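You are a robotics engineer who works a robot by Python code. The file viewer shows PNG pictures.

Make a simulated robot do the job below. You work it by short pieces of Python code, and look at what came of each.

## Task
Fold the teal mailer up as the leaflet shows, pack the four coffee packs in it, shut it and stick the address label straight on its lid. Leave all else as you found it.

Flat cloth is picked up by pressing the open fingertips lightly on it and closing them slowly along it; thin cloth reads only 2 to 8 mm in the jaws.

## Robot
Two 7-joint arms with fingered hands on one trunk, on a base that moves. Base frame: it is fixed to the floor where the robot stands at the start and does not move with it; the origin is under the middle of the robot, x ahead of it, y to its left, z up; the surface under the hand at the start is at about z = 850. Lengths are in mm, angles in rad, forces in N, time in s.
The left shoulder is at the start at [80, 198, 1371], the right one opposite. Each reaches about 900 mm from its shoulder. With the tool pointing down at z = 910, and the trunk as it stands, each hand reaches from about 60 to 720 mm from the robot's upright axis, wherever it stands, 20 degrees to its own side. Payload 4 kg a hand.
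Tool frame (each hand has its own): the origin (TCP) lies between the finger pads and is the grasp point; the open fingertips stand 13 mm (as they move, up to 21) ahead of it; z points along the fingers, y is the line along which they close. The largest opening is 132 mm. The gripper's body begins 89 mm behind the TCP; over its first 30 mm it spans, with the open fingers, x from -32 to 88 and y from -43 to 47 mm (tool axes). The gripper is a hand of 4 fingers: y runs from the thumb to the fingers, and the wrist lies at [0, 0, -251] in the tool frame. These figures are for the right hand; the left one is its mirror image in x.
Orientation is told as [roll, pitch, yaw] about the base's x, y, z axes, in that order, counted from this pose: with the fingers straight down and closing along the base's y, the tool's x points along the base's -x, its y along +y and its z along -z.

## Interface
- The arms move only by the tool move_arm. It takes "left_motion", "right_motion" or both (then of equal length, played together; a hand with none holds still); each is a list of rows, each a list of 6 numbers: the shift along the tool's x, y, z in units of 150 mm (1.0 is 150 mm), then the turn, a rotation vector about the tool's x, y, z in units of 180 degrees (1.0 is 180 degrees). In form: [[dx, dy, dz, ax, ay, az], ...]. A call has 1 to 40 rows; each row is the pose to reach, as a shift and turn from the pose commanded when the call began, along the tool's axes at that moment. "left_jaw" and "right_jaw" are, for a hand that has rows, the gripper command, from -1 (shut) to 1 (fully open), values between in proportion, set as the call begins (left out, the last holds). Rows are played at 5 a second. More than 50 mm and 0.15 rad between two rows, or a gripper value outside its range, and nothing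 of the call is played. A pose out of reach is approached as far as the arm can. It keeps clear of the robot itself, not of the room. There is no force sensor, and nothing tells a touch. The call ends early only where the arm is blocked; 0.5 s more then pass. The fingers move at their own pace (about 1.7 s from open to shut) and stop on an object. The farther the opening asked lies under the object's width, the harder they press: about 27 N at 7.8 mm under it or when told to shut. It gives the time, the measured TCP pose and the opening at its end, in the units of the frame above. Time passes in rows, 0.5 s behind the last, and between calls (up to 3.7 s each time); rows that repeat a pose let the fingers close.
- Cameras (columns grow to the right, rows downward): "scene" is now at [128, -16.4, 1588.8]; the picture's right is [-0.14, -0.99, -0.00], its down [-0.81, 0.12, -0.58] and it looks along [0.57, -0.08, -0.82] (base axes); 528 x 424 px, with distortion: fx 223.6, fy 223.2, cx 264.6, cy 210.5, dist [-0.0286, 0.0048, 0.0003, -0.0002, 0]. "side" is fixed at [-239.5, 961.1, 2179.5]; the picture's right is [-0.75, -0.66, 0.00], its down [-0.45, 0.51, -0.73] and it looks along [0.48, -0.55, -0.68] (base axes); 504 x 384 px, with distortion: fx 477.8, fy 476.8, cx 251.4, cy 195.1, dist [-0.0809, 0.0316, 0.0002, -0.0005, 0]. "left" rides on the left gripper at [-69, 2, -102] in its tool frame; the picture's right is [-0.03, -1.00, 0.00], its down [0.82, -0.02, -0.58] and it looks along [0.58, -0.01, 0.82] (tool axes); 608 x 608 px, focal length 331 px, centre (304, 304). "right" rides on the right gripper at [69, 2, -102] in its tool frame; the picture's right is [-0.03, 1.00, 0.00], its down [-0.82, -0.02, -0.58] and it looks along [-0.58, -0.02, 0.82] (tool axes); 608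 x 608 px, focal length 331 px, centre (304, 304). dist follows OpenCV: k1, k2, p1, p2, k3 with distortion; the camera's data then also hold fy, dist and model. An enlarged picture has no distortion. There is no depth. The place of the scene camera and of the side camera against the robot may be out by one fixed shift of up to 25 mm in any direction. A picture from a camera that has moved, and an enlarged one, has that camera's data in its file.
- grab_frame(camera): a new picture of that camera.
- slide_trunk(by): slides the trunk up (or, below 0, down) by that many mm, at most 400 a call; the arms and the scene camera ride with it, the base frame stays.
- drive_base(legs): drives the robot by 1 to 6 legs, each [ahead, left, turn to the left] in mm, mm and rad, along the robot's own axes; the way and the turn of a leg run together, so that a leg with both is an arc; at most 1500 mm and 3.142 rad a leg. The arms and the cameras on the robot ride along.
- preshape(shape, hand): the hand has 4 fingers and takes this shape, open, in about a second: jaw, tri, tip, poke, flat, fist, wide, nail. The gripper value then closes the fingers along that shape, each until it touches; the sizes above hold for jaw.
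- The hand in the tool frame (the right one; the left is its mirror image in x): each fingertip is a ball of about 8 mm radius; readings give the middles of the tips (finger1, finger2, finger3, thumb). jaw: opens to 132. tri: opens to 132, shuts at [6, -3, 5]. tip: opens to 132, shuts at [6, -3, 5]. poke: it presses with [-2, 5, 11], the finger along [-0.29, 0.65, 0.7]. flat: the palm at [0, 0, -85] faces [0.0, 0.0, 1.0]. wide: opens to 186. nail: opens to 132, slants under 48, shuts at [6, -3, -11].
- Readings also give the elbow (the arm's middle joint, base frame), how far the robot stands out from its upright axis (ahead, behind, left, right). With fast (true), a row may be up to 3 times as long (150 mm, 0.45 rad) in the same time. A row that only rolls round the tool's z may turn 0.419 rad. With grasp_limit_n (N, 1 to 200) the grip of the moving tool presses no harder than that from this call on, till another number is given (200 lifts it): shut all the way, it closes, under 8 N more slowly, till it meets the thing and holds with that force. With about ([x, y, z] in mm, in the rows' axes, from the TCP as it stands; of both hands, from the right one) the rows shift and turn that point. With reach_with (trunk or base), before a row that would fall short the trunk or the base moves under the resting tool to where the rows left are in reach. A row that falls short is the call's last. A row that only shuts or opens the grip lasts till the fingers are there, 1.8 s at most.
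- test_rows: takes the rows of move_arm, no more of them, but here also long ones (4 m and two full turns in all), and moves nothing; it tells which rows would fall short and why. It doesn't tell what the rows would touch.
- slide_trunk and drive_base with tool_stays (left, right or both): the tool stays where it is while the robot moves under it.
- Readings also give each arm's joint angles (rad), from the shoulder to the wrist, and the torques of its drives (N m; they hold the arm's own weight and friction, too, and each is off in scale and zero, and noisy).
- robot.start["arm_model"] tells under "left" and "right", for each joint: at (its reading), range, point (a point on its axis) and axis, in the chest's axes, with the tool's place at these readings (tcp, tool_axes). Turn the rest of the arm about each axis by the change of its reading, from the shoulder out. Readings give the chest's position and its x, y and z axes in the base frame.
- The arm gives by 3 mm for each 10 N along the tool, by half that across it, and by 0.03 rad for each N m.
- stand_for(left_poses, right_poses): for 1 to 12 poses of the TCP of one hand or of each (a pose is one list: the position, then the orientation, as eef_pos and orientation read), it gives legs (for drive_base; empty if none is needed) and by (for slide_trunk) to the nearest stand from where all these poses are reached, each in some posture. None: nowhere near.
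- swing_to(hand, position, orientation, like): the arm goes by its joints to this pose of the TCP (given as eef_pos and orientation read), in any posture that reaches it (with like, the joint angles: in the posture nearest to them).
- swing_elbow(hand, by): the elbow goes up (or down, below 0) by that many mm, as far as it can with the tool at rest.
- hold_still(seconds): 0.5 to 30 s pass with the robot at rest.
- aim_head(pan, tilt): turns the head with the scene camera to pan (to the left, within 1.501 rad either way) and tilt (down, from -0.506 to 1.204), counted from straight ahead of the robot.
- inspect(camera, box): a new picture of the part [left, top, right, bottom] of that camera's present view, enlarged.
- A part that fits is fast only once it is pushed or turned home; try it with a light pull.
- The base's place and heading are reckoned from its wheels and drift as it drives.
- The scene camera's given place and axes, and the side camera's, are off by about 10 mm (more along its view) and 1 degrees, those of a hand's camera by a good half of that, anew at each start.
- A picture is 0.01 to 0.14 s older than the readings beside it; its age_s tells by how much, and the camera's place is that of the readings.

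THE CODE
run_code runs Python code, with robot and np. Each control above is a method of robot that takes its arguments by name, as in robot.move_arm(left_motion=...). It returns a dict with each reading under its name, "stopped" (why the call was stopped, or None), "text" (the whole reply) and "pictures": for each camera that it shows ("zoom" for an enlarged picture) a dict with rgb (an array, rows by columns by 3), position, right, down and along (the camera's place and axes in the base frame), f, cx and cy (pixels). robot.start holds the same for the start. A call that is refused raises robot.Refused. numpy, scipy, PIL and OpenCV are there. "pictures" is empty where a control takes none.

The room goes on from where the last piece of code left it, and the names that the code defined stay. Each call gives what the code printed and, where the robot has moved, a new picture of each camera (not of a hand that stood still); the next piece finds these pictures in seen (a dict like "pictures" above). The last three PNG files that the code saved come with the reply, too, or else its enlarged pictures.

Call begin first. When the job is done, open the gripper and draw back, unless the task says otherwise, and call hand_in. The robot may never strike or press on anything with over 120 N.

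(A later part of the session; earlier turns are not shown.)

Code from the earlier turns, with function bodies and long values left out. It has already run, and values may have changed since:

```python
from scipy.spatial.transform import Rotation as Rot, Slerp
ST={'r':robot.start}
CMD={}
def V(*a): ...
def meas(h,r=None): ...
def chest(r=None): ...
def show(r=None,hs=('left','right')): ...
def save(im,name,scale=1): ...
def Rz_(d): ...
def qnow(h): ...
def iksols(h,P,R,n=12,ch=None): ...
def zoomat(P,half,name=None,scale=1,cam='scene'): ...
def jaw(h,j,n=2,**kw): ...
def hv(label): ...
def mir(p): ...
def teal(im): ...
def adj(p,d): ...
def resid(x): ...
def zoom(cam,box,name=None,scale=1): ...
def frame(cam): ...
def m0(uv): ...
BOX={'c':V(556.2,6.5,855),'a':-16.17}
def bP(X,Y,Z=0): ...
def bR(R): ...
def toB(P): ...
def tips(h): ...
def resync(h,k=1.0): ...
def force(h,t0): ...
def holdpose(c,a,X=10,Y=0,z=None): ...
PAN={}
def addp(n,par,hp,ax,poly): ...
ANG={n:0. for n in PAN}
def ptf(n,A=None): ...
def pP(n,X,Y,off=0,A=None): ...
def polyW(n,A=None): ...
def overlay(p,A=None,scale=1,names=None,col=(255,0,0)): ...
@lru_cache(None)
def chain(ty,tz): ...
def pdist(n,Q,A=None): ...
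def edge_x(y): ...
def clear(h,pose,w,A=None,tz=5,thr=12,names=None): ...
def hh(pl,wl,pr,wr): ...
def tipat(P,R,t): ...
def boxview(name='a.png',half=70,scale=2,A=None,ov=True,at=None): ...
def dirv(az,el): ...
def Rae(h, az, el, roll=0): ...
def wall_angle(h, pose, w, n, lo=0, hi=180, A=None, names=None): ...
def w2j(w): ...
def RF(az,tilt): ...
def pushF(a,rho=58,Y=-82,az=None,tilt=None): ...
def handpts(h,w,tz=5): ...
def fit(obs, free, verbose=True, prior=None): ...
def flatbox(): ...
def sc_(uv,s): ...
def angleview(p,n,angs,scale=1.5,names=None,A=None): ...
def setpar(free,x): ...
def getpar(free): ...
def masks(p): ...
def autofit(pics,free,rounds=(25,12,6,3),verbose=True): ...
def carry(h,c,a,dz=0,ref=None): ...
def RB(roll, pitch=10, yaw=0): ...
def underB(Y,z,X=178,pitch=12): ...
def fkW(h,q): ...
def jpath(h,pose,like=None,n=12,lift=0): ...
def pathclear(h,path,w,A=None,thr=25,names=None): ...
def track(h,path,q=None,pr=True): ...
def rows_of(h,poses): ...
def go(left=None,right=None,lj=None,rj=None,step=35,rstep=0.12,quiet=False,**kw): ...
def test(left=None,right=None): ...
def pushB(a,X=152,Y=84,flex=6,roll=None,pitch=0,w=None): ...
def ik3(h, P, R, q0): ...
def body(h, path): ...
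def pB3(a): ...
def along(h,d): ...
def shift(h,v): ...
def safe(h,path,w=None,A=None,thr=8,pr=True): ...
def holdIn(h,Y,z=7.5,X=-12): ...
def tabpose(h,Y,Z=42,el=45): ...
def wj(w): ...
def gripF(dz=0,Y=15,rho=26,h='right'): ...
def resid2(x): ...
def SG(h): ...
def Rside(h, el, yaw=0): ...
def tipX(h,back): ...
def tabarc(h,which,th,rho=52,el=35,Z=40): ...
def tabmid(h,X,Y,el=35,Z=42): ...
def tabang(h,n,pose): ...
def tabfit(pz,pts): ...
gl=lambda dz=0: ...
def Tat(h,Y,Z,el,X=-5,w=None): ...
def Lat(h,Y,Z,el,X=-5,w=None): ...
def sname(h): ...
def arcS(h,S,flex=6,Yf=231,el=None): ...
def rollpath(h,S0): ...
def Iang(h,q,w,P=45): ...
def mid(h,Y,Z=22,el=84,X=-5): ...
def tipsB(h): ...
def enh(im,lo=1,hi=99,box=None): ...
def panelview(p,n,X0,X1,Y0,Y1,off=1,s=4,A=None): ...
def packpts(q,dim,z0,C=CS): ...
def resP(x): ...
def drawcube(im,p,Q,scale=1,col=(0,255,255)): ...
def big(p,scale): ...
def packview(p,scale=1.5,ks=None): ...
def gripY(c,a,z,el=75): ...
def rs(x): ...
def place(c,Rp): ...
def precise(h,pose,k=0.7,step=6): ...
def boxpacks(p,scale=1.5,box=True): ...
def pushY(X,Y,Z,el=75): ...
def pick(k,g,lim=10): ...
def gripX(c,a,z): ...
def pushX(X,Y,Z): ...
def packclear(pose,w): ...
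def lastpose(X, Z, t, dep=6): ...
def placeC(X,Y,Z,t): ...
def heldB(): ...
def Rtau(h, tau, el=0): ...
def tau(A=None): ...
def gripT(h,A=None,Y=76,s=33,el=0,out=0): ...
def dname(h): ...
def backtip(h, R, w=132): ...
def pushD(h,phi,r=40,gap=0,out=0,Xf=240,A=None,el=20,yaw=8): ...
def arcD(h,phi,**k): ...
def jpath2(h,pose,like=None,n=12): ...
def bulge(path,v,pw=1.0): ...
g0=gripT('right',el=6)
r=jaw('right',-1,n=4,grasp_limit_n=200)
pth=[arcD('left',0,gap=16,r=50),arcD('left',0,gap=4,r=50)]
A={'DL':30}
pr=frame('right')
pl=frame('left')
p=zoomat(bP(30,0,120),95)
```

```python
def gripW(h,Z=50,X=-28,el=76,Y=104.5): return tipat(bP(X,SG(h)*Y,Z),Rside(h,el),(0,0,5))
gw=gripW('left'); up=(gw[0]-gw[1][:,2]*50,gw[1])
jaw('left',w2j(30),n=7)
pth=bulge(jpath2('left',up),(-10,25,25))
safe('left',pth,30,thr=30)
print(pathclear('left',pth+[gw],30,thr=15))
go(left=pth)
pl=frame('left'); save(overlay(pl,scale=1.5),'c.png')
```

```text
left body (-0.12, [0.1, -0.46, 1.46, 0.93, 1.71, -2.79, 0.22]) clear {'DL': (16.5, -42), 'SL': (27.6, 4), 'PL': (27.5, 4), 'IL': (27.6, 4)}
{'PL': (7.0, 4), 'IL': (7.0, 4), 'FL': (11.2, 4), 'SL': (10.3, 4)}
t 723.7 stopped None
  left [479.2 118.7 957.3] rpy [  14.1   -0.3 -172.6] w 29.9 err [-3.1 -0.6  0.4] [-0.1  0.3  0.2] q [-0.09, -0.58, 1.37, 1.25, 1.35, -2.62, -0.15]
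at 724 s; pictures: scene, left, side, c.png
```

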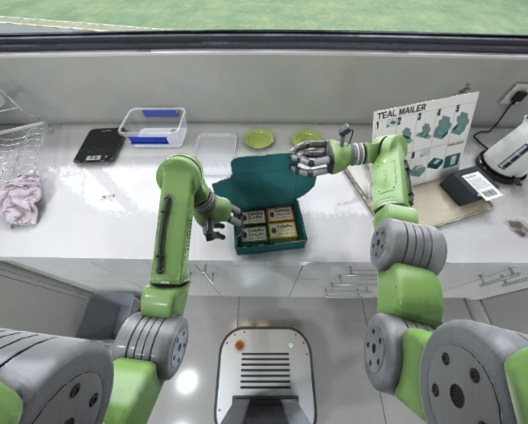

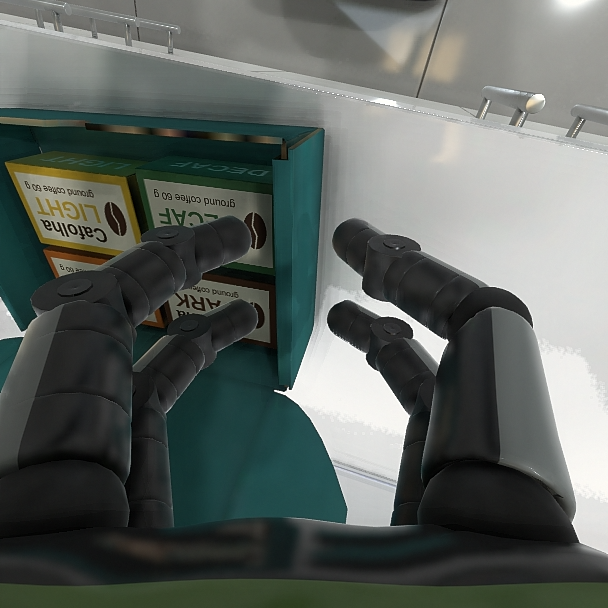

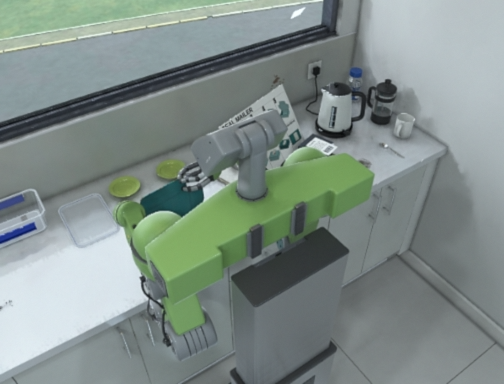

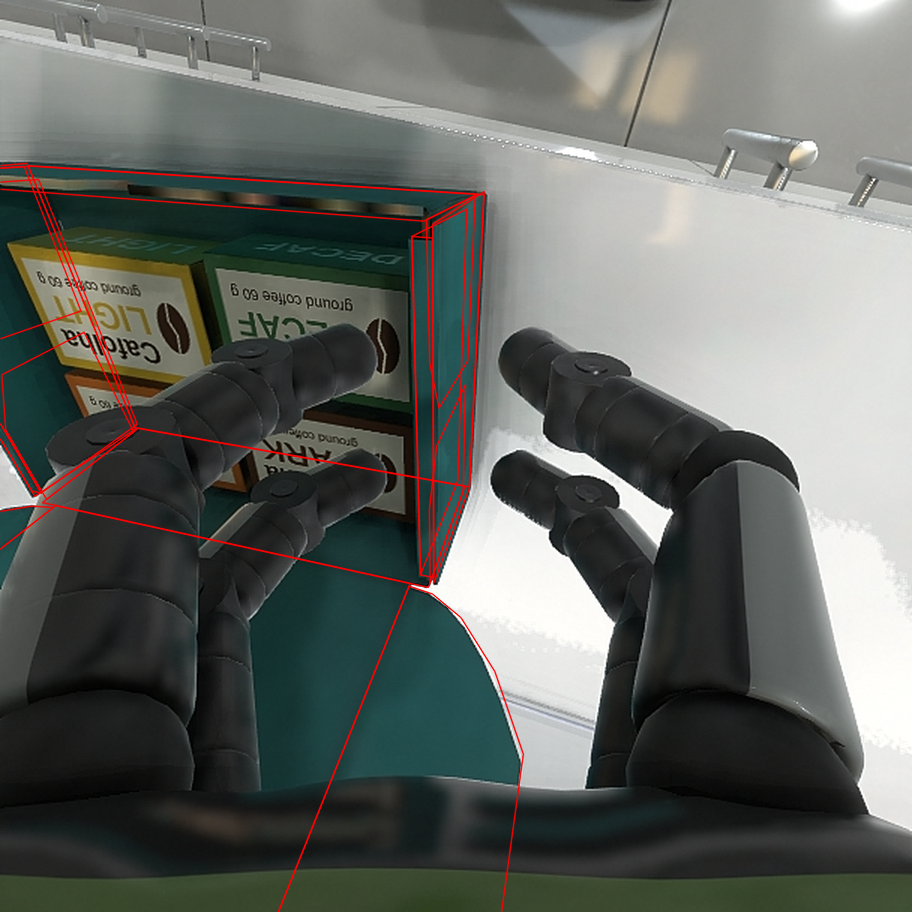

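```python
go(left=(gw[0]-gw[1][:,2]*15,gw[1]),step=12,quiet=True); precise('left',gw,0.8,6)
r=jaw('left',-1,n=5,grasp_limit_n=200); show(r,['left']); print(tipsB('left'))
refL=(BOX['c'].copy(),BOX['a'],*CMD['left']); refR=(BOX['c'].copy(),BOX['a'],CMD['right'][0],Rz_(5.6)@CMD['right'][1])
cN=(550,12); aN=0
tl=carry('left',cN,aN,0,refL); tr=carry('right',cN,aN,0,refR)
safe('left',tl); safe('right',tr)
go(left=tl,right=tr,step=4,rstep=0.02)
BOX['c'][:2]=cN; BOX['a']=aN
pr=frame('right'); pl=frame('left'); p=zoomat(bP(30,0,120),95)
autofit([p,pr,pl],['x','y','a','B','lid'],rounds=(8,5,3))
save(overlay(p,scale=1.6),'b.png'); save(overlay(pr,scale=1.5),'a.png')
print(tipsB('right'),toB(gripT('right',el=6)[0]),toB(meas('right')[0]))
```

```text
t 727.6 stopped None
  left [484.2 108.  908.9] rpy [  14.    -0.2 -172.9] w 5.6 err [-1.9 -1.  -1.5] [-0.   0.2 -0.1] q [-0.13, -0.5, 1.16, 1.31, 1.19, -2.45, -0.28]
[[-46.2  93.9  54.5]
 [ -9.1  93.8  54.2]
 [ -9.1 111.6  50.6]
 [-45.3 112.1  49.8]]
left body (-0.4, [-0.09, -0.31, 1.13, 1.12, 1.21, -2.46, -0.44]) clear 
right body (-0.85, [0.27, 0.3, 1.11, 0.09, 2.3, -2.32, 0.82]) clear 
t 730.1 stopped None
  left [522.7 119.  908. ] rpy [ 13.8   0.  179.9] w 6.0 err [-1.8 -0.2 -2.4] [ 0.2 -0.  -0.1] q [-0.09, -0.31, 1.1, 1.16, 1.23, -2.49, -0.43]
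  right [ 636.   -70.1 1093.4] rpy [ -35.4   83.2 -124.8] w 0.0 err [-0.7 -0.3  1.9] [ 0.4 -0.1  0.3] q [0.26, 0.28, 1.09, 0.17, 2.32, -2.33, 0.86]
{'x': 548.8, 'y': 11.0, 'a': -0.5, 'B': 83.3, 'lid': 3.9} n 363 med 0.69
[[ 95.4 -73.5 257.6]
 [ 93.4 -78.3 220.4]
 [ 81.7 -77.1 221.1]
 [ 82.  -73.9 258.7]] [ 87.4 -81.  238.3] [ 87.9 -80.4 239.9]
at 730 s; pictures: scene, right, left, side, b.png, a.png
```

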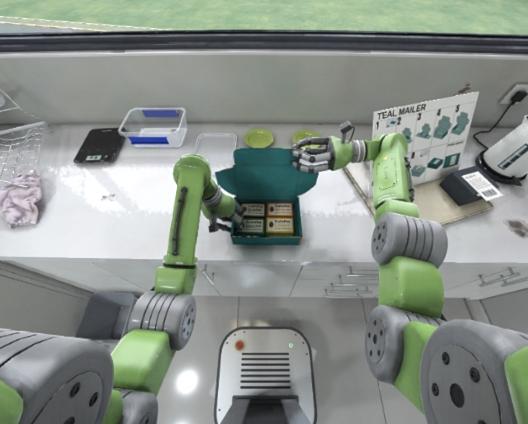

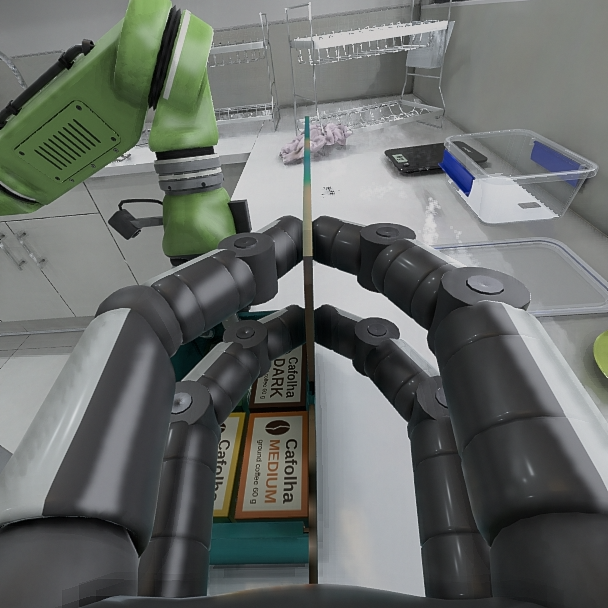

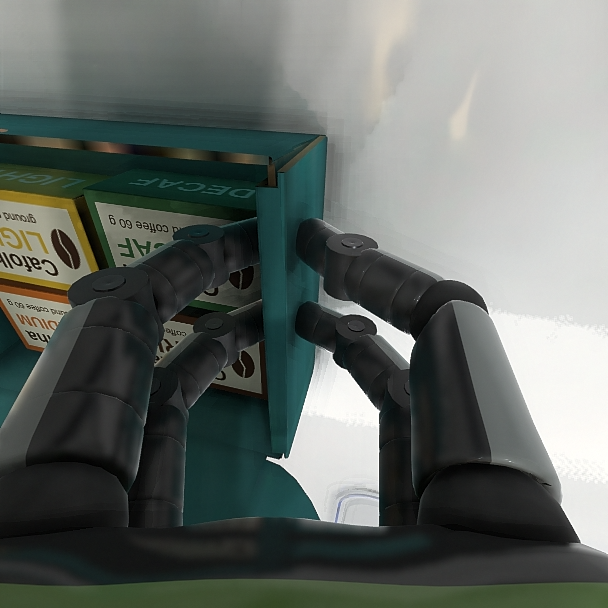

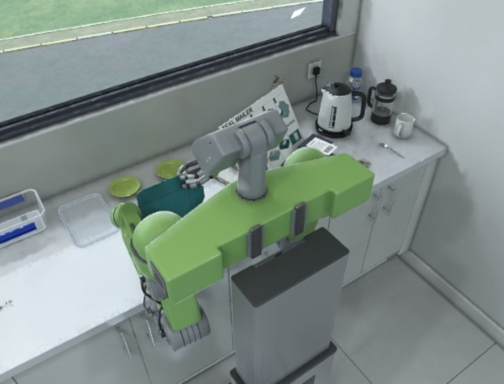

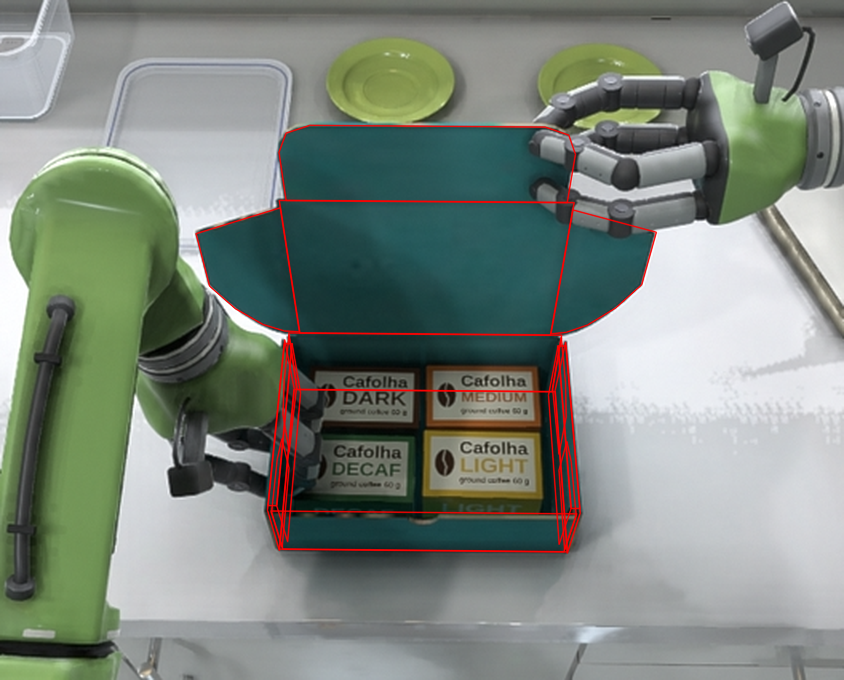

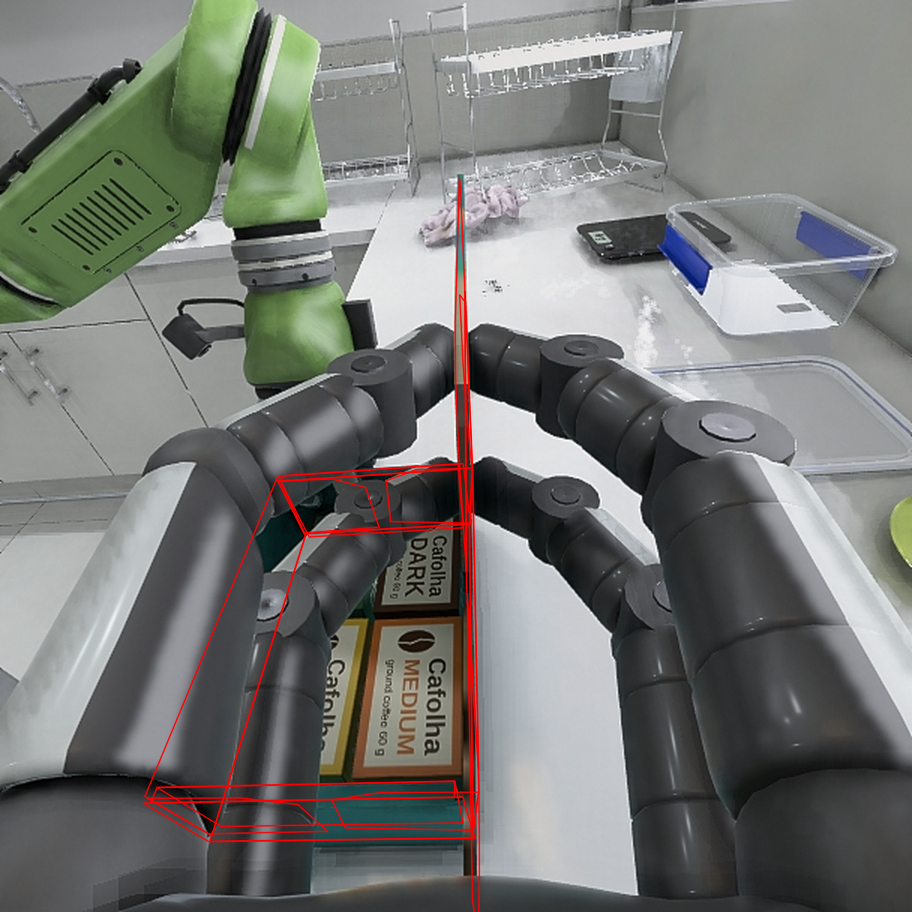

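```python
ANG.update(B=85.5,lid=0.6,DL=3,DR=-1)
PAN['T']['hp']=V(279.5,0,-1); PAN['T']['poly'][[0,-1],0]=279.5; PAN['lid']['poly'][[1,2],0]=279.5
def relto(n,pose,A=None):
    R,t=ptf(n,A); return (R.T@(pose[0]-t),R.T@pose[1])
def onp(n,rel,A=None):
    R,t=ptf(n,A); return (R@rel[0]+t,R@rel[1])
relR=relto('T',CMD['right'])
for T in (45,80,90,98):
    q=onp('T',relR,{'T':T}); print(T,clear('right',q,0,{'T':T},thr=15),clear('left',CMD['left'],6,{'T':T},thr=40,names=['T','lid','DL']))
pth=[onp('T',relR,{'T':T}) for T in range(5,46,5)]
safe('right',pth+[onp('T',relR,{'T':T}) for T in (70,98)])
go(right=pth,step=4,rstep=0.05)
pr=frame('right'); p=zoomat(bP(30,0,120),95); A={'T':45}
save(overlay(p,A,scale=1.6),'b.png'); save(overlay(pr,A,scale=1.5),'a.png'); print(ST['r']['right_fingertips'])
```

```text
45 {'lid': (4.5, 4), 'T': (-4.6, 4)} {}
80 {'lid': (4.3, 4), 'T': (-4.6, 4), 'DR': (7.9, -12)} {}
90 {'lid': (3.6, -7), 'T': (-4.6, 4), 'DR': (4.0, -12)} {'T': (39.0, -118)}
98 {'lid': (0.4, -12), 'T': (-4.6, 4), 'DR': (0.1, -39)} {'T': (35.1, -118)}
right body (-0.53, [0.3, -0.02, 1.04, 0.57, 2.32, -2.19, -0.61]) clear 
t 734.0 stopped None
  right [ 612.3  -68.  1086.8] rpy [83.1 49.2 -8.8] w 0.0 err [-1.7  1.6  2.4] [0.4 0.5 0.5] q [0.29, 0.03, 1.12, 0.49, 2.31, -2.25, 0.15]
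[[18.3, 7.7, 5.5], [-18.4, 6.0, 3.5], [-18.2, -6.2, 5.4], [17.8, -5.0, 5.4]]
at 734 s; pictures: scene, right, side, b.png, a.png
```

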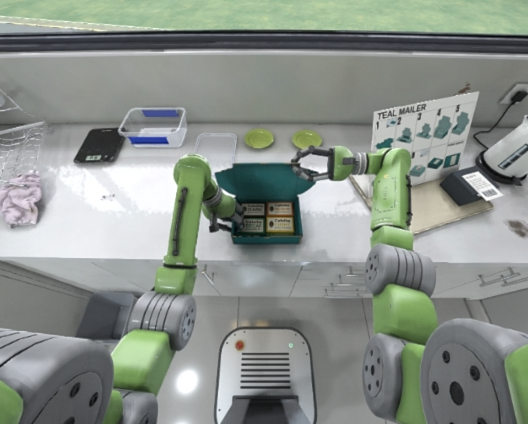

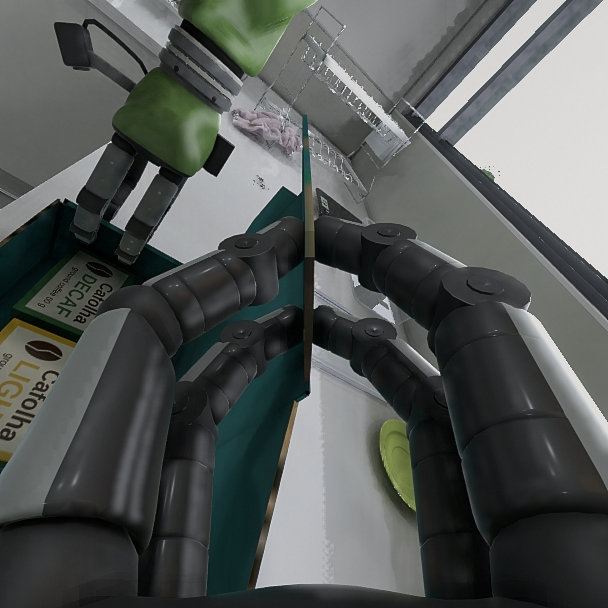

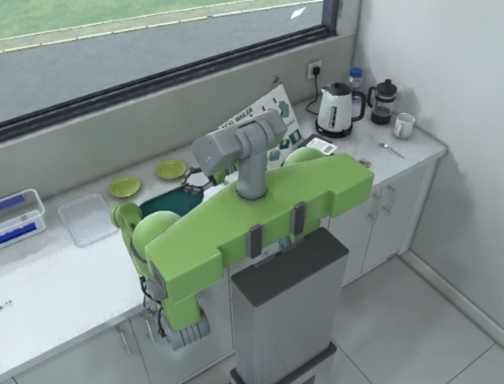

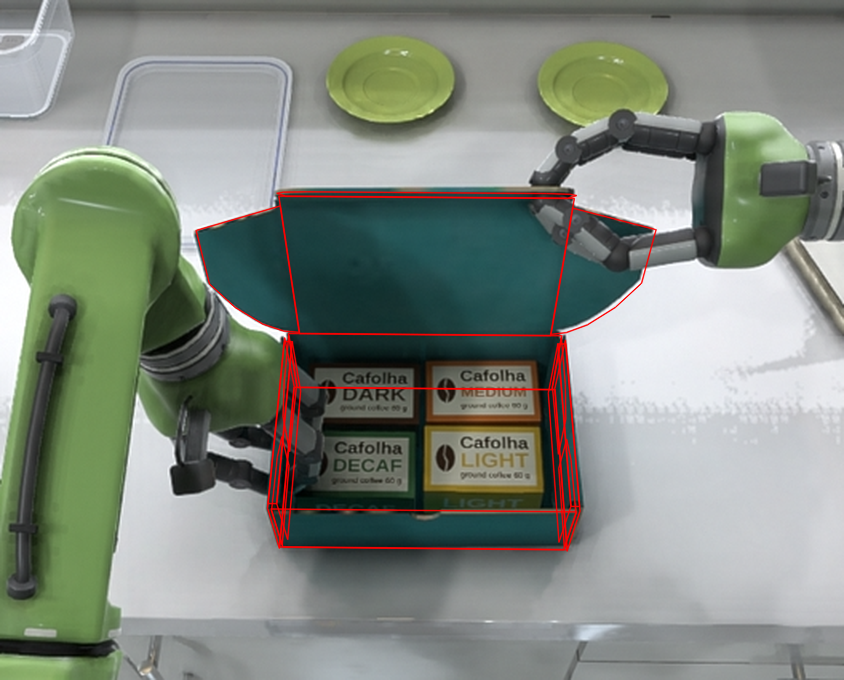

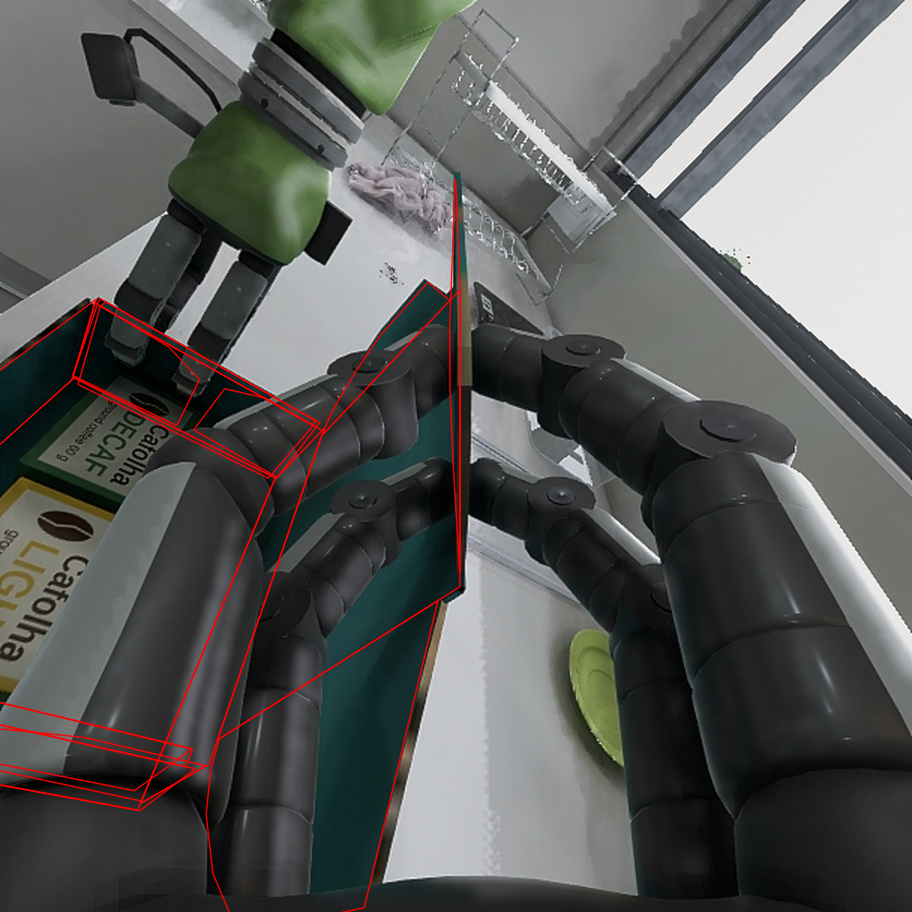

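```python
go(right=[onp('T',relR,{'T':T}) for T in list(range(50,96,5))+[97]],step=4,rstep=0.05)
pr=frame('right'); p=zoomat(bP(30,0,120),95); A={'T':97}
save(overlay(p,A,scale=1.6),'b.png'); save(overlay(pr,A,scale=1.5),'a.png'); print(ST['r']['right_fingertips'])
go(right=[onp('T',relR,{'T':T}) for T in range(90,59,-5)],step=5,rstep=0.06)
go(right=[CMD['right']]*4,rj=w2j(24),quiet=True)
ANG['T']=60
pr=frame('right'); save(overlay(pr,scale=1.5),'c.png')
```

```text
t 738.7 stopped None
  right [ 601.3  -68.1 1060.7] rpy [90.  -2.5 -6.1] w 0.0 err [-1.5  1.4  1.3] [0.3 0.5 0.4] q [0.3, -0.0, 0.92, 0.7, 2.35, -2.19, -0.8]
[[18.3, 7.7, 5.5], [-17.7, 4.7, 3.6], [-18.2, -6.2, 5.4], [19.7, -5.2, 5.1]]
t 742.2 stopped None
  right [ 607.4  -68.8 1078.7] rpy [85.8 33.5 -7.4] w 0.0 err [-1.1  0.8  0.3] [ 0.3 -0.3  0.1] q [0.3, -0.0, 1.06, 0.61, 2.32, -2.22, -0.12]
at 745 s; pictures: scene, right, side, b.png, a.png, c.png
```

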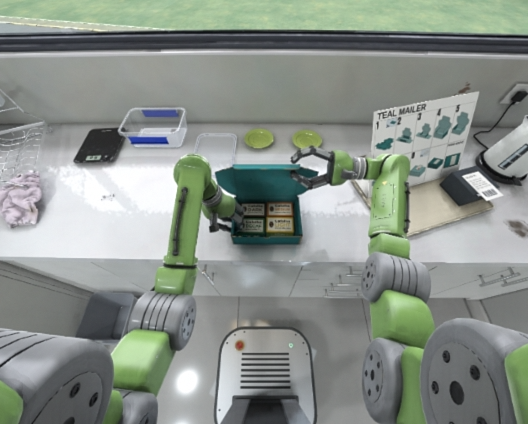

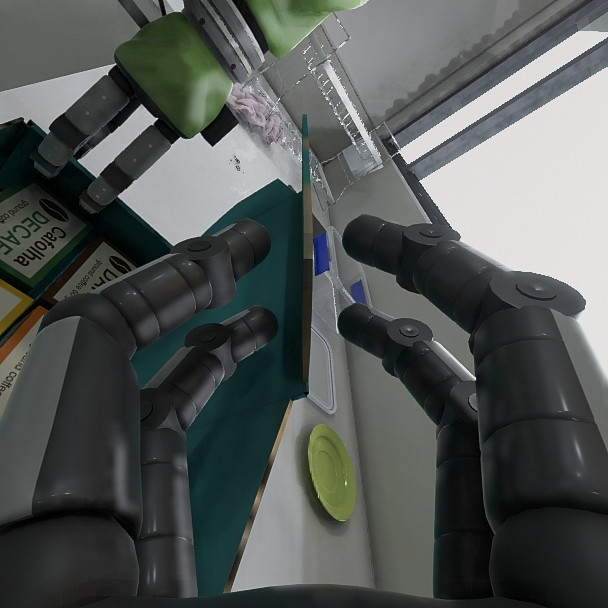

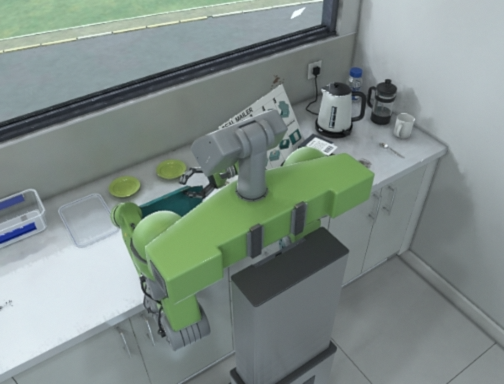

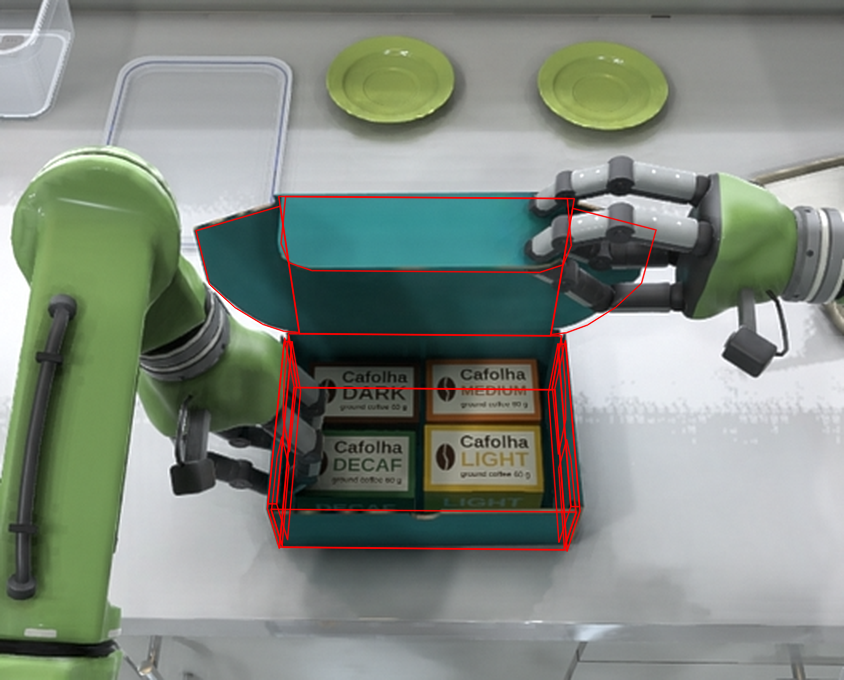

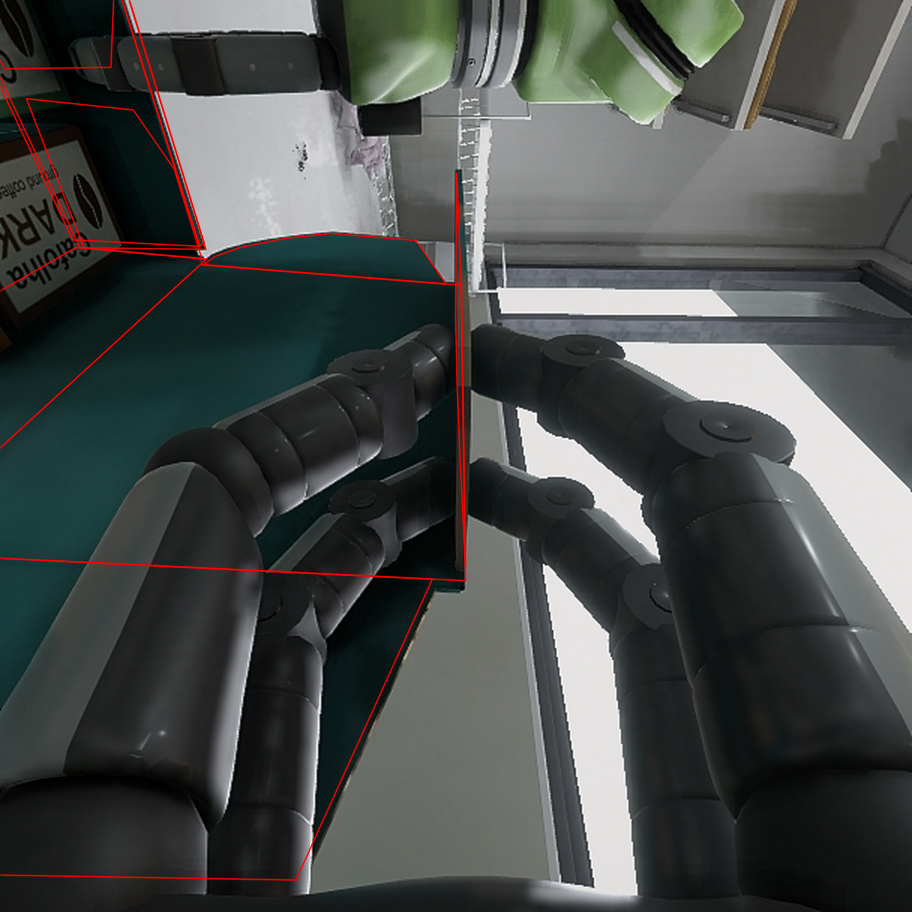

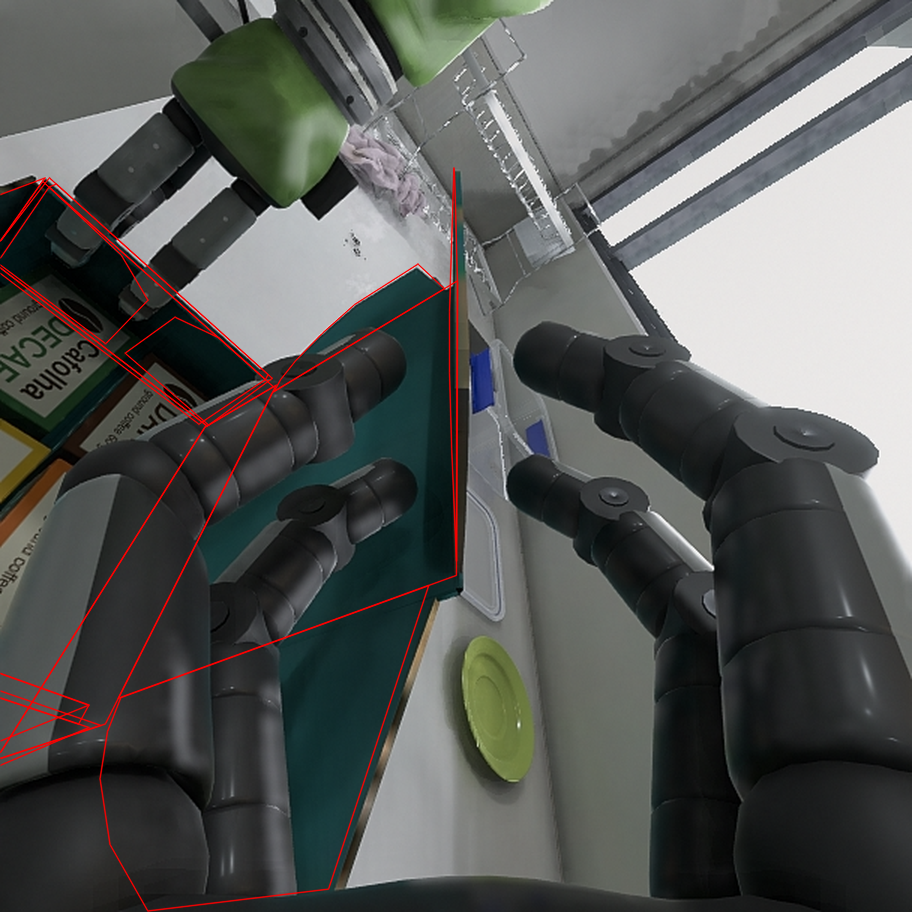

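```python
PAN['T']['hp']=V(281,0,-1); PAN['T']['poly'][[0,-1],0]=281; PAN['lid']['poly'][[1,2],0]=281
PAN['T']['poly'][1:-1,0]+=1.5
def holdT(h,Y,psi=0,de=0,s=28,cam=1,A=None,back=0):
    # from the front along the tuck; psi>0: wrist toward the hand's own side; de>0: steeper; cam=1: camera to the hand's own side
    R,t=ptf('T',A); d=R@V(1,0,0); n=R@V(0,0,1); y=R@V(0,1,0)
    z=-(np.cos(np.radians(psi))*d+np.sin(np.radians(psi))*SG(h)*y)
    out=[]
    for sg in (1,-1):
        Y_=sg*n; Rr=np.c_[np.cross(Y_,z),Y_,z]; c=Rr[:,0]*(1 if h=='right' else -1)
        if (c@y)*SG(h)*cam>0: break
    x=Rr[:,0]; Rr=Rot.from_rotvec(x*np.sign(x@y)*np.radians(de)).as_matrix()@Rr
    return tipat(pP('T',281+s,Y,0,A),Rr,(0,0,5+back))
def risk(q): return round(float(-q[1]-np.interp(q[0],[-0.4,-0.1,0.1,0.5],[1.0,0.72,0.58,0.52])),2)
ch=chest(); print(ch[0])
for psi in (-25,0,20):
    for de in (0,15):
        for cam in (1,-1):
            g=holdT('left',-55,psi,de,cam=cam); print(psi,de,cam,np.round(g[0]+g[1]@V(0,0,-251)),[(s_,risk(s_)) for s_ in iksols('left',*g,n=6)])
```

```text
[  54.9   11.6 1325.5]
-25 0 1 [ 418. -151. 1207.] [([-0.91, 0.29, 0.46, 1.41, -0.29, -2.16, -1.69], -1.29), ([-0.91, 0.62, -0.22, 1.82, 1.31, 2.21, -0.14], -1.62)]
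-25 0 -1 [ 418. -151. 1207.] [([-0.91, 0.11, 0.87, 1.09, -0.32, -2.08, 1.49], -1.11), ([-0.91, -0.08, 1.54, 0.34, 1.52, 1.88, -2.72], -0.92)]
-25 15 1 [ 461. -148. 1258.] [([-0.83, 0.44, 0.46, 1.34, 0.14, -2.52, -1.5], -1.44), ([-0.83, 0.75, -0.18, 1.72, 1.2, 2.6, -0.47], -1.75)]
-25 15 -1 [ 461. -148. 1258.] [([-0.83, 0.2, 1.05, 0.83, 0.03, -2.31, 1.62], -1.2), ([-0.83, 0.63, 0.06, 1.59, 1.21, 2.59, 2.69], -1.63), ([-0.83, 0.12, 1.55, 0.16, 1.67, 2.04, -2.88], -1.12)]
0 0 1 [ 399.  -43. 1220.] [([-0.77, 0.02, 0.55, 1.77, -0.02, -1.84, -2.04], -1.02), ([-0.77, 0.11, 0.37, 1.88, 1.94, 1.88, -0.1], -1.11)]
0 0 -1 [ 399.  -43. 1220.] [([-0.77, -0.25, 1.03, 1.42, -0.1, -1.69, 1.11], -0.75), ([-0.77, -0.56, 1.61, 0.93, 2.07, 1.46, -2.84], -0.44)]
0 15 1 [ 443.  -43. 1270.] [([-0.69, 0.19, 0.57, 1.66, 0.38, -2.27, -1.88], -1.19), ([-0.69, 0.0, 0.92, 1.41, 1.97, 2.14, -0.26], -1.0)]
0 15 -1 [ 443.  -43. 1270.] [([-0.69, -0.15, 1.22, 1.17, 0.24, -2.0, 1.18], -0.85), ([-0.69, 0.19, 0.58, 1.66, 1.88, 2.27, 2.76], -1.19)]
20 0 1 [ 412.   45. 1212.] [([-0.54, -0.09, 0.52, 1.94, 0.38, -1.61, -2.35], -0.91), ([-0.54, -0.08, 0.5, 1.95, 2.56, 1.61, -0.17], -0.92)]
20 0 -1 [ 412.   45. 1212.] [([-0.54, -0.44, 1.09, 1.55, 0.29, -1.4, 0.73], -0.56), ([-0.54, -0.08, 0.49, 1.96, 2.56, 1.62, 2.97], -0.92)]
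20 15 1 [ 456.   41. 1262.] [([-0.49, 0.06, 0.62, 1.77, 0.72, -2.08, -2.17], -1.06), ([-0.49, -0.24, 1.15, 1.39, 2.57, 1.85, -0.33], -0.76)]
20 15 -1 [ 456.   41. 1262.] [([-0.49, -0.3, 1.26, 1.3, 0.58, -1.8, 0.82], -0.7), ([-0.49, -0.0, 0.73, 1.69, 2.47, 2.04, 2.72], -1.0)]
at 745 s; pictures: none, as the robot has not moved
```

```python
o1=along('right',-50); o2=along('right',-95)
gr_=arcD('right',0,gap=16,out=45,r=50)
mid_=(gr_[0]+V(0,-10,45),gr_[1])
pth=[o1,o2,mid_,gr_]
print(test(right=pth),body('right',pth),pathclear('right',pth,24,thr=30),[clear('right',gr_,w,thr=30) for w in (60,90,132)])
for ph in (0,30,60,90,122):
    q=arcD('right',ph,r=50); s_=iksols('right',*q,n=1); print(ph,s_,hh(holdT('left',-55,0,10),0,q,132),clear('left',holdT('left',-55,0,10),0,{'DR':ph},thr=20))
```

```text
True (-0.58, [0.35, 0.04, 1.05, 0.56, 2.37, -2.31, -0.08]) {'lid': (12.4, 5), 'T': (10.3, 5), 'DR': (13.6, 5)} [{'DR': (27.2, 4)}, {'DR': (26.0, 4)}, {}]
0 [[0.44, -0.05, 1.28, 0.34, 2.19, -2.52, 0.92]] 80.7 {'lid': (18.6, 4), 'T': (-4.1, 4)}
30 [[0.46, -0.12, 1.33, 0.31, 2.34, -2.65, 0.99]] 72.1 {'lid': (18.6, 4), 'T': (-4.1, 4)}
60 [[0.46, -0.19, 1.38, 0.3, 2.45, -2.73, 1.03]] 55.8 {'lid': (18.6, 4), 'T': (-4.1, 4)}
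90 [[0.41, -0.28, 1.41, 0.37, 2.43, -2.69, 1.02]] 38.9 {'lid': (18.6, 4), 'T': (-4.1, 4)}
122 [[0.35, -0.32, 1.4, 0.45, 2.33, -2.55, 0.95]] 28.1 {'lid': (18.6, 4), 'T': (-4.1, 4)}
at 745 s; pictures: scene, side
```

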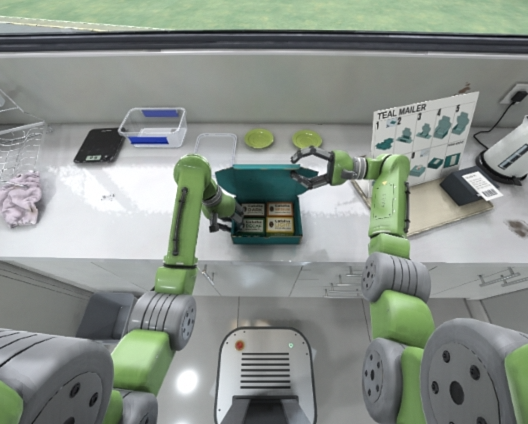

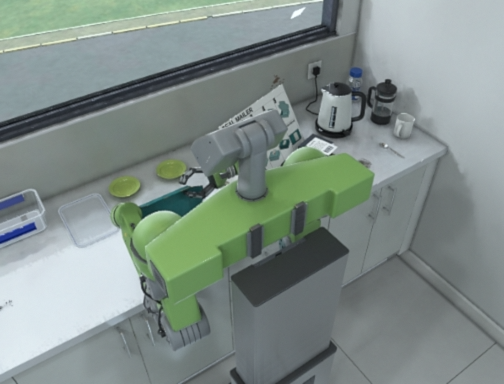

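```python
go(right=pth,step=25)
jaw('right',1,n=7)
r=jaw('left',w2j(30),n=4); go(left=along('left',-55),step=12,quiet=True)
pr=frame('right'); pl=frame('left'); p=zoomat(bP(30,0,120),95)
autofit([p,pr,pl],['x','y','a','B','lid','T','DR','DL'],rounds=(8,5,3))
save(overlay(p,scale=1.6),'b.png'); save(overlay(pr,scale=1.5),'a.png')
pre=holdT('left',-55,0,10,back=80)
pth=jpath2('left',pre,like=[-0.7,0.1,0.8,1.5,0.2,-2.1,-1.9],n=14)
print([np.round(toB(q[0])) for q in pth[::2]]); print(test(left=pth),body('left',pth),pathclear('left',pth,30,thr=40),min(hh(q,30,CMD['right'],132) for q in pth))
```

```text
t 748.5 stopped None
  right [ 578.8 -187.2 1011.5] rpy [ -10.8   70.1 -103.5] w 25.6 err [-1.1  0.5  2.3] [ 0.4 -0.3  0.2] q [0.51, 0.13, 1.16, 0.24, 2.28, -2.65, 0.96]
{'x': 551.3, 'y': 10.6, 'a': 0.8, 'B': 86.5, 'lid': 0.4, 'T': 46.8, 'DR': 0.2, 'DL': -2.7} n 526 med 0.79
[array([-17., 113., 119.]), array([ -1.,  93., 139.]), array([ 12.,  70., 163.]), array([ 21.,  44., 189.]), array([ 26.,  17., 219.]), array([ 26., -12., 250.]), array([ 21., -41., 283.])]
True (-0.39, [-0.1, -0.33, 1.36, 1.02, 1.3, -2.62, -0.42]) {'SL': (38.0, 4), 'PL': (37.0, 4), 'IL': (37.0, 4), 'T': (-12.2, -42), 'DL': (22.1, -25), 'lid': (13.7, -8)} 138.4
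at 755 s; pictures: scene, right, left, side, b.png, a.png
```

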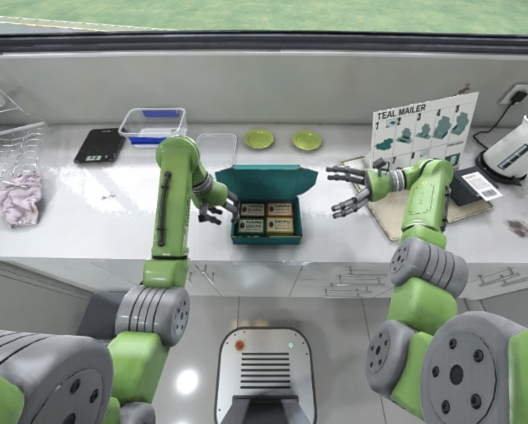

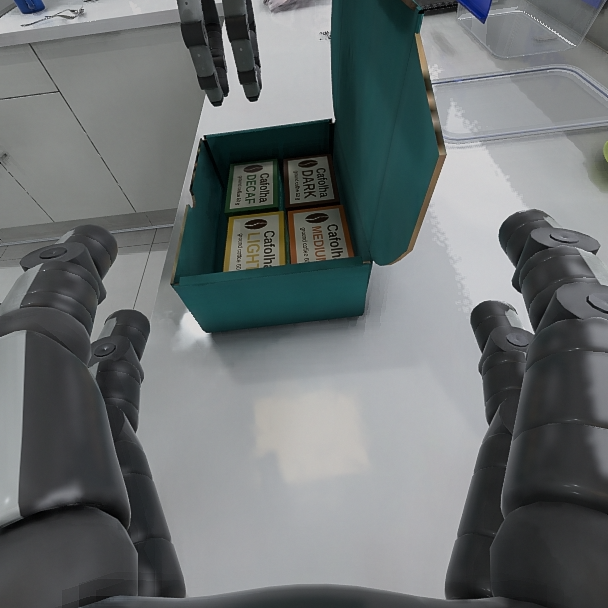

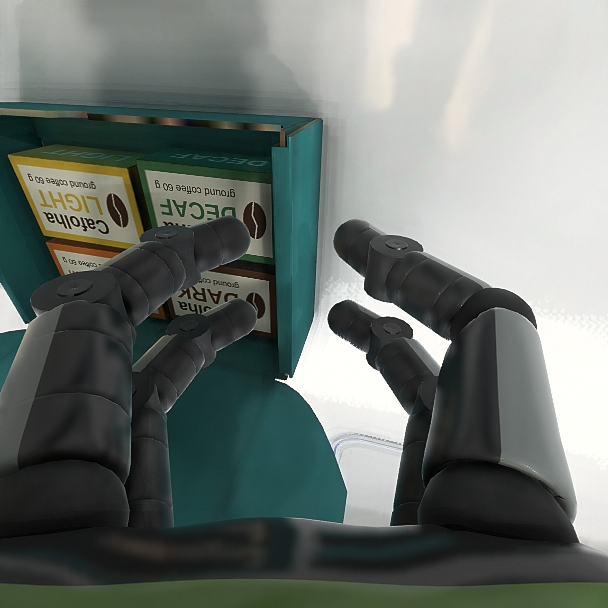

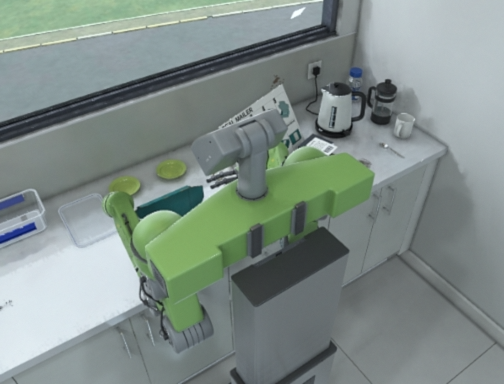

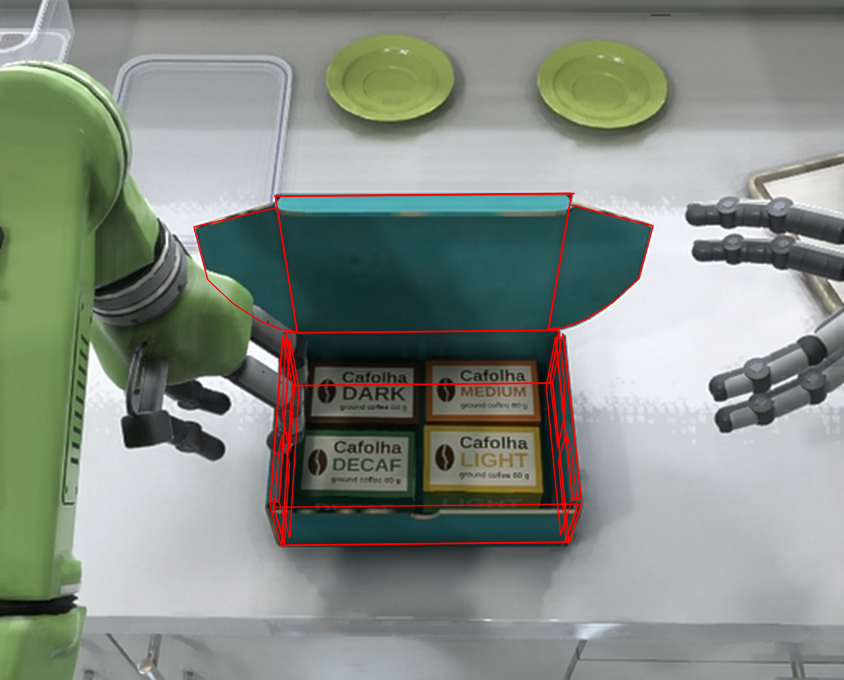

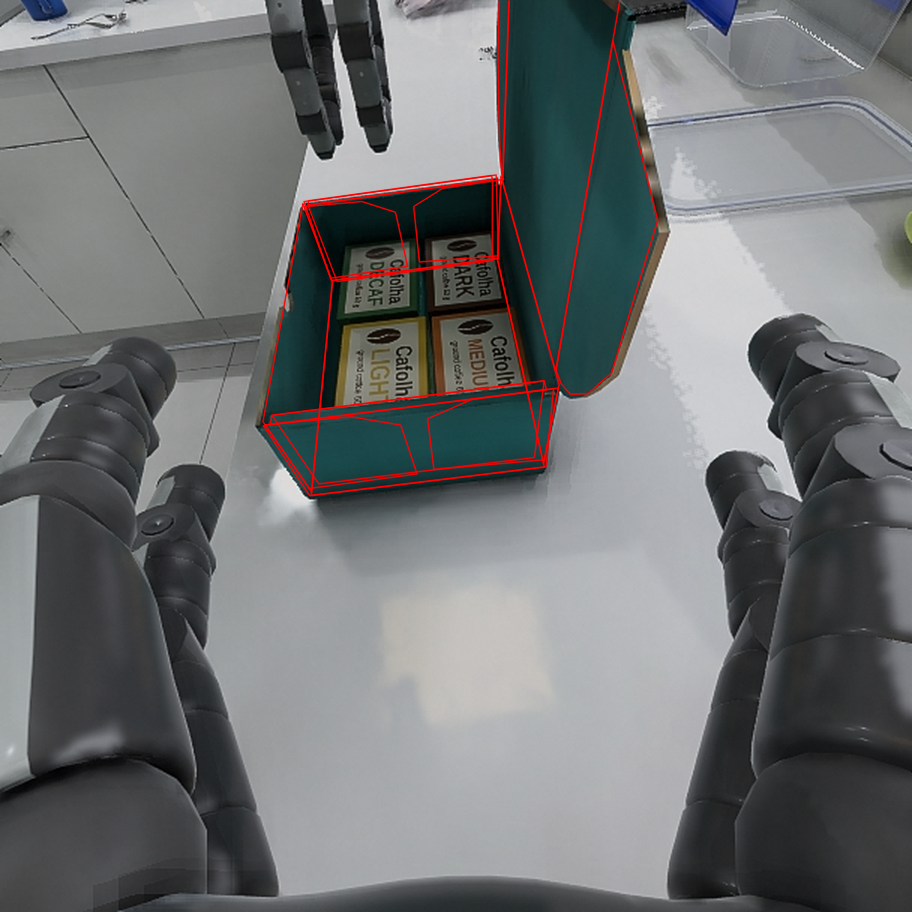

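```python
ANG.update(DL=1,DR=0,T=60)
fit([(p,(425/1.6,213/1.6),'T',340.5,0,0)],['T'])
pre=holdT('left',-55,0,10,back=80)
base_=jpath2('left',pre,like=[-0.7,0.1,0.8,1.5,0.2,-2.1,-1.9],n=14)
for v in ((-40,0,0),(-55,0,0),(-70,0,5)):
    pth=bulge(base_,v,1.2); print(v,test(left=pth),body('left',pth),pathclear('left',pth,30,thr=40),min(hh(q,30,CMD['right'],132) for q in pth))
```

```text
{'T': 57.5} res [-0.4  0. ]
(-40, 0, 0) True (-0.36, [-0.11, -0.37, 1.36, 1.06, 1.28, -2.61, -0.43]) {'SL': (37.1, 4), 'PL': (36.0, 4), 'IL': (36.0, 4), 'T': (7.9, -8)} 123.0
(-55, 0, 0) True (-0.35, [-0.11, -0.38, 1.36, 1.06, 1.28, -2.61, -0.42]) {'SL': (37.1, 4), 'PL': (36.0, 4), 'IL': (36.0, 4), 'T': (21.0, -8)} 122.8
(-70, 0, 5) True (-0.34, [-0.11, -0.38, 1.36, 1.07, 1.29, -2.62, -0.42]) {'SL': (37.3, 4), 'PL': (36.3, 4), 'IL': (36.3, 4), 'T': (31.6, 4)} 123.5
at 755 s; pictures: scene, side
```

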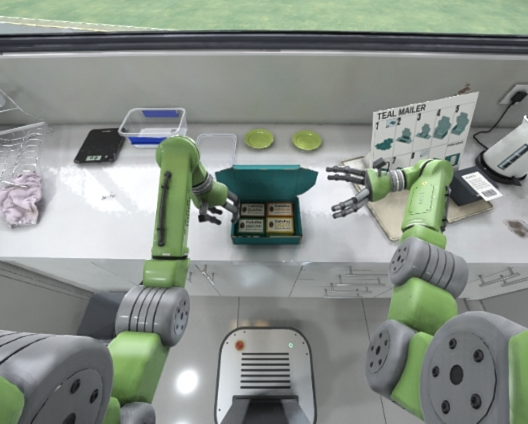

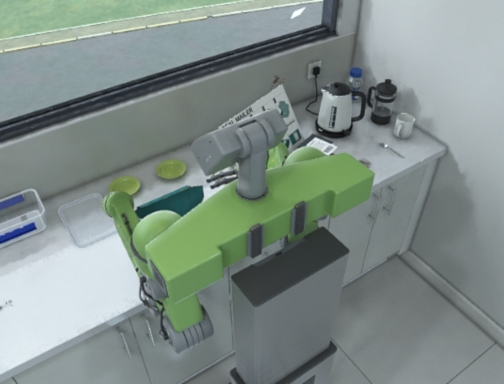

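```python
pth=bulge(base_,(-65,0,5),1.2)
go(left=pth,step=30)
hT=holdT('left',-55,0,10,s=26)
safe('left',[holdT('left',-55,0,10,s=26,back=45),hT],30,thr=15)
go(left=holdT('left',-55,0,10,s=26,back=45),step=12,quiet=True)
pl=frame('left'); save(overlay(pl,scale=1.5),'a.png')
```

```text
t 761.0 stopped None
  left [ 550.8  -43.5 1137.6] rpy [-44.3  -0.1  90.7] w 30.9 err [-1.9  0.8 -1.6] [ 0.1  0.  -0.1] q [-0.82, -0.1, 1.03, 1.57, 0.32, -2.37, -1.78]
left body (-0.92, [-0.76, -0.08, 0.99, 1.49, 0.25, -2.19, -1.87]) clear {'T': (8.4, 4)}
at 762 s; pictures: scene, left, side, a.png
```

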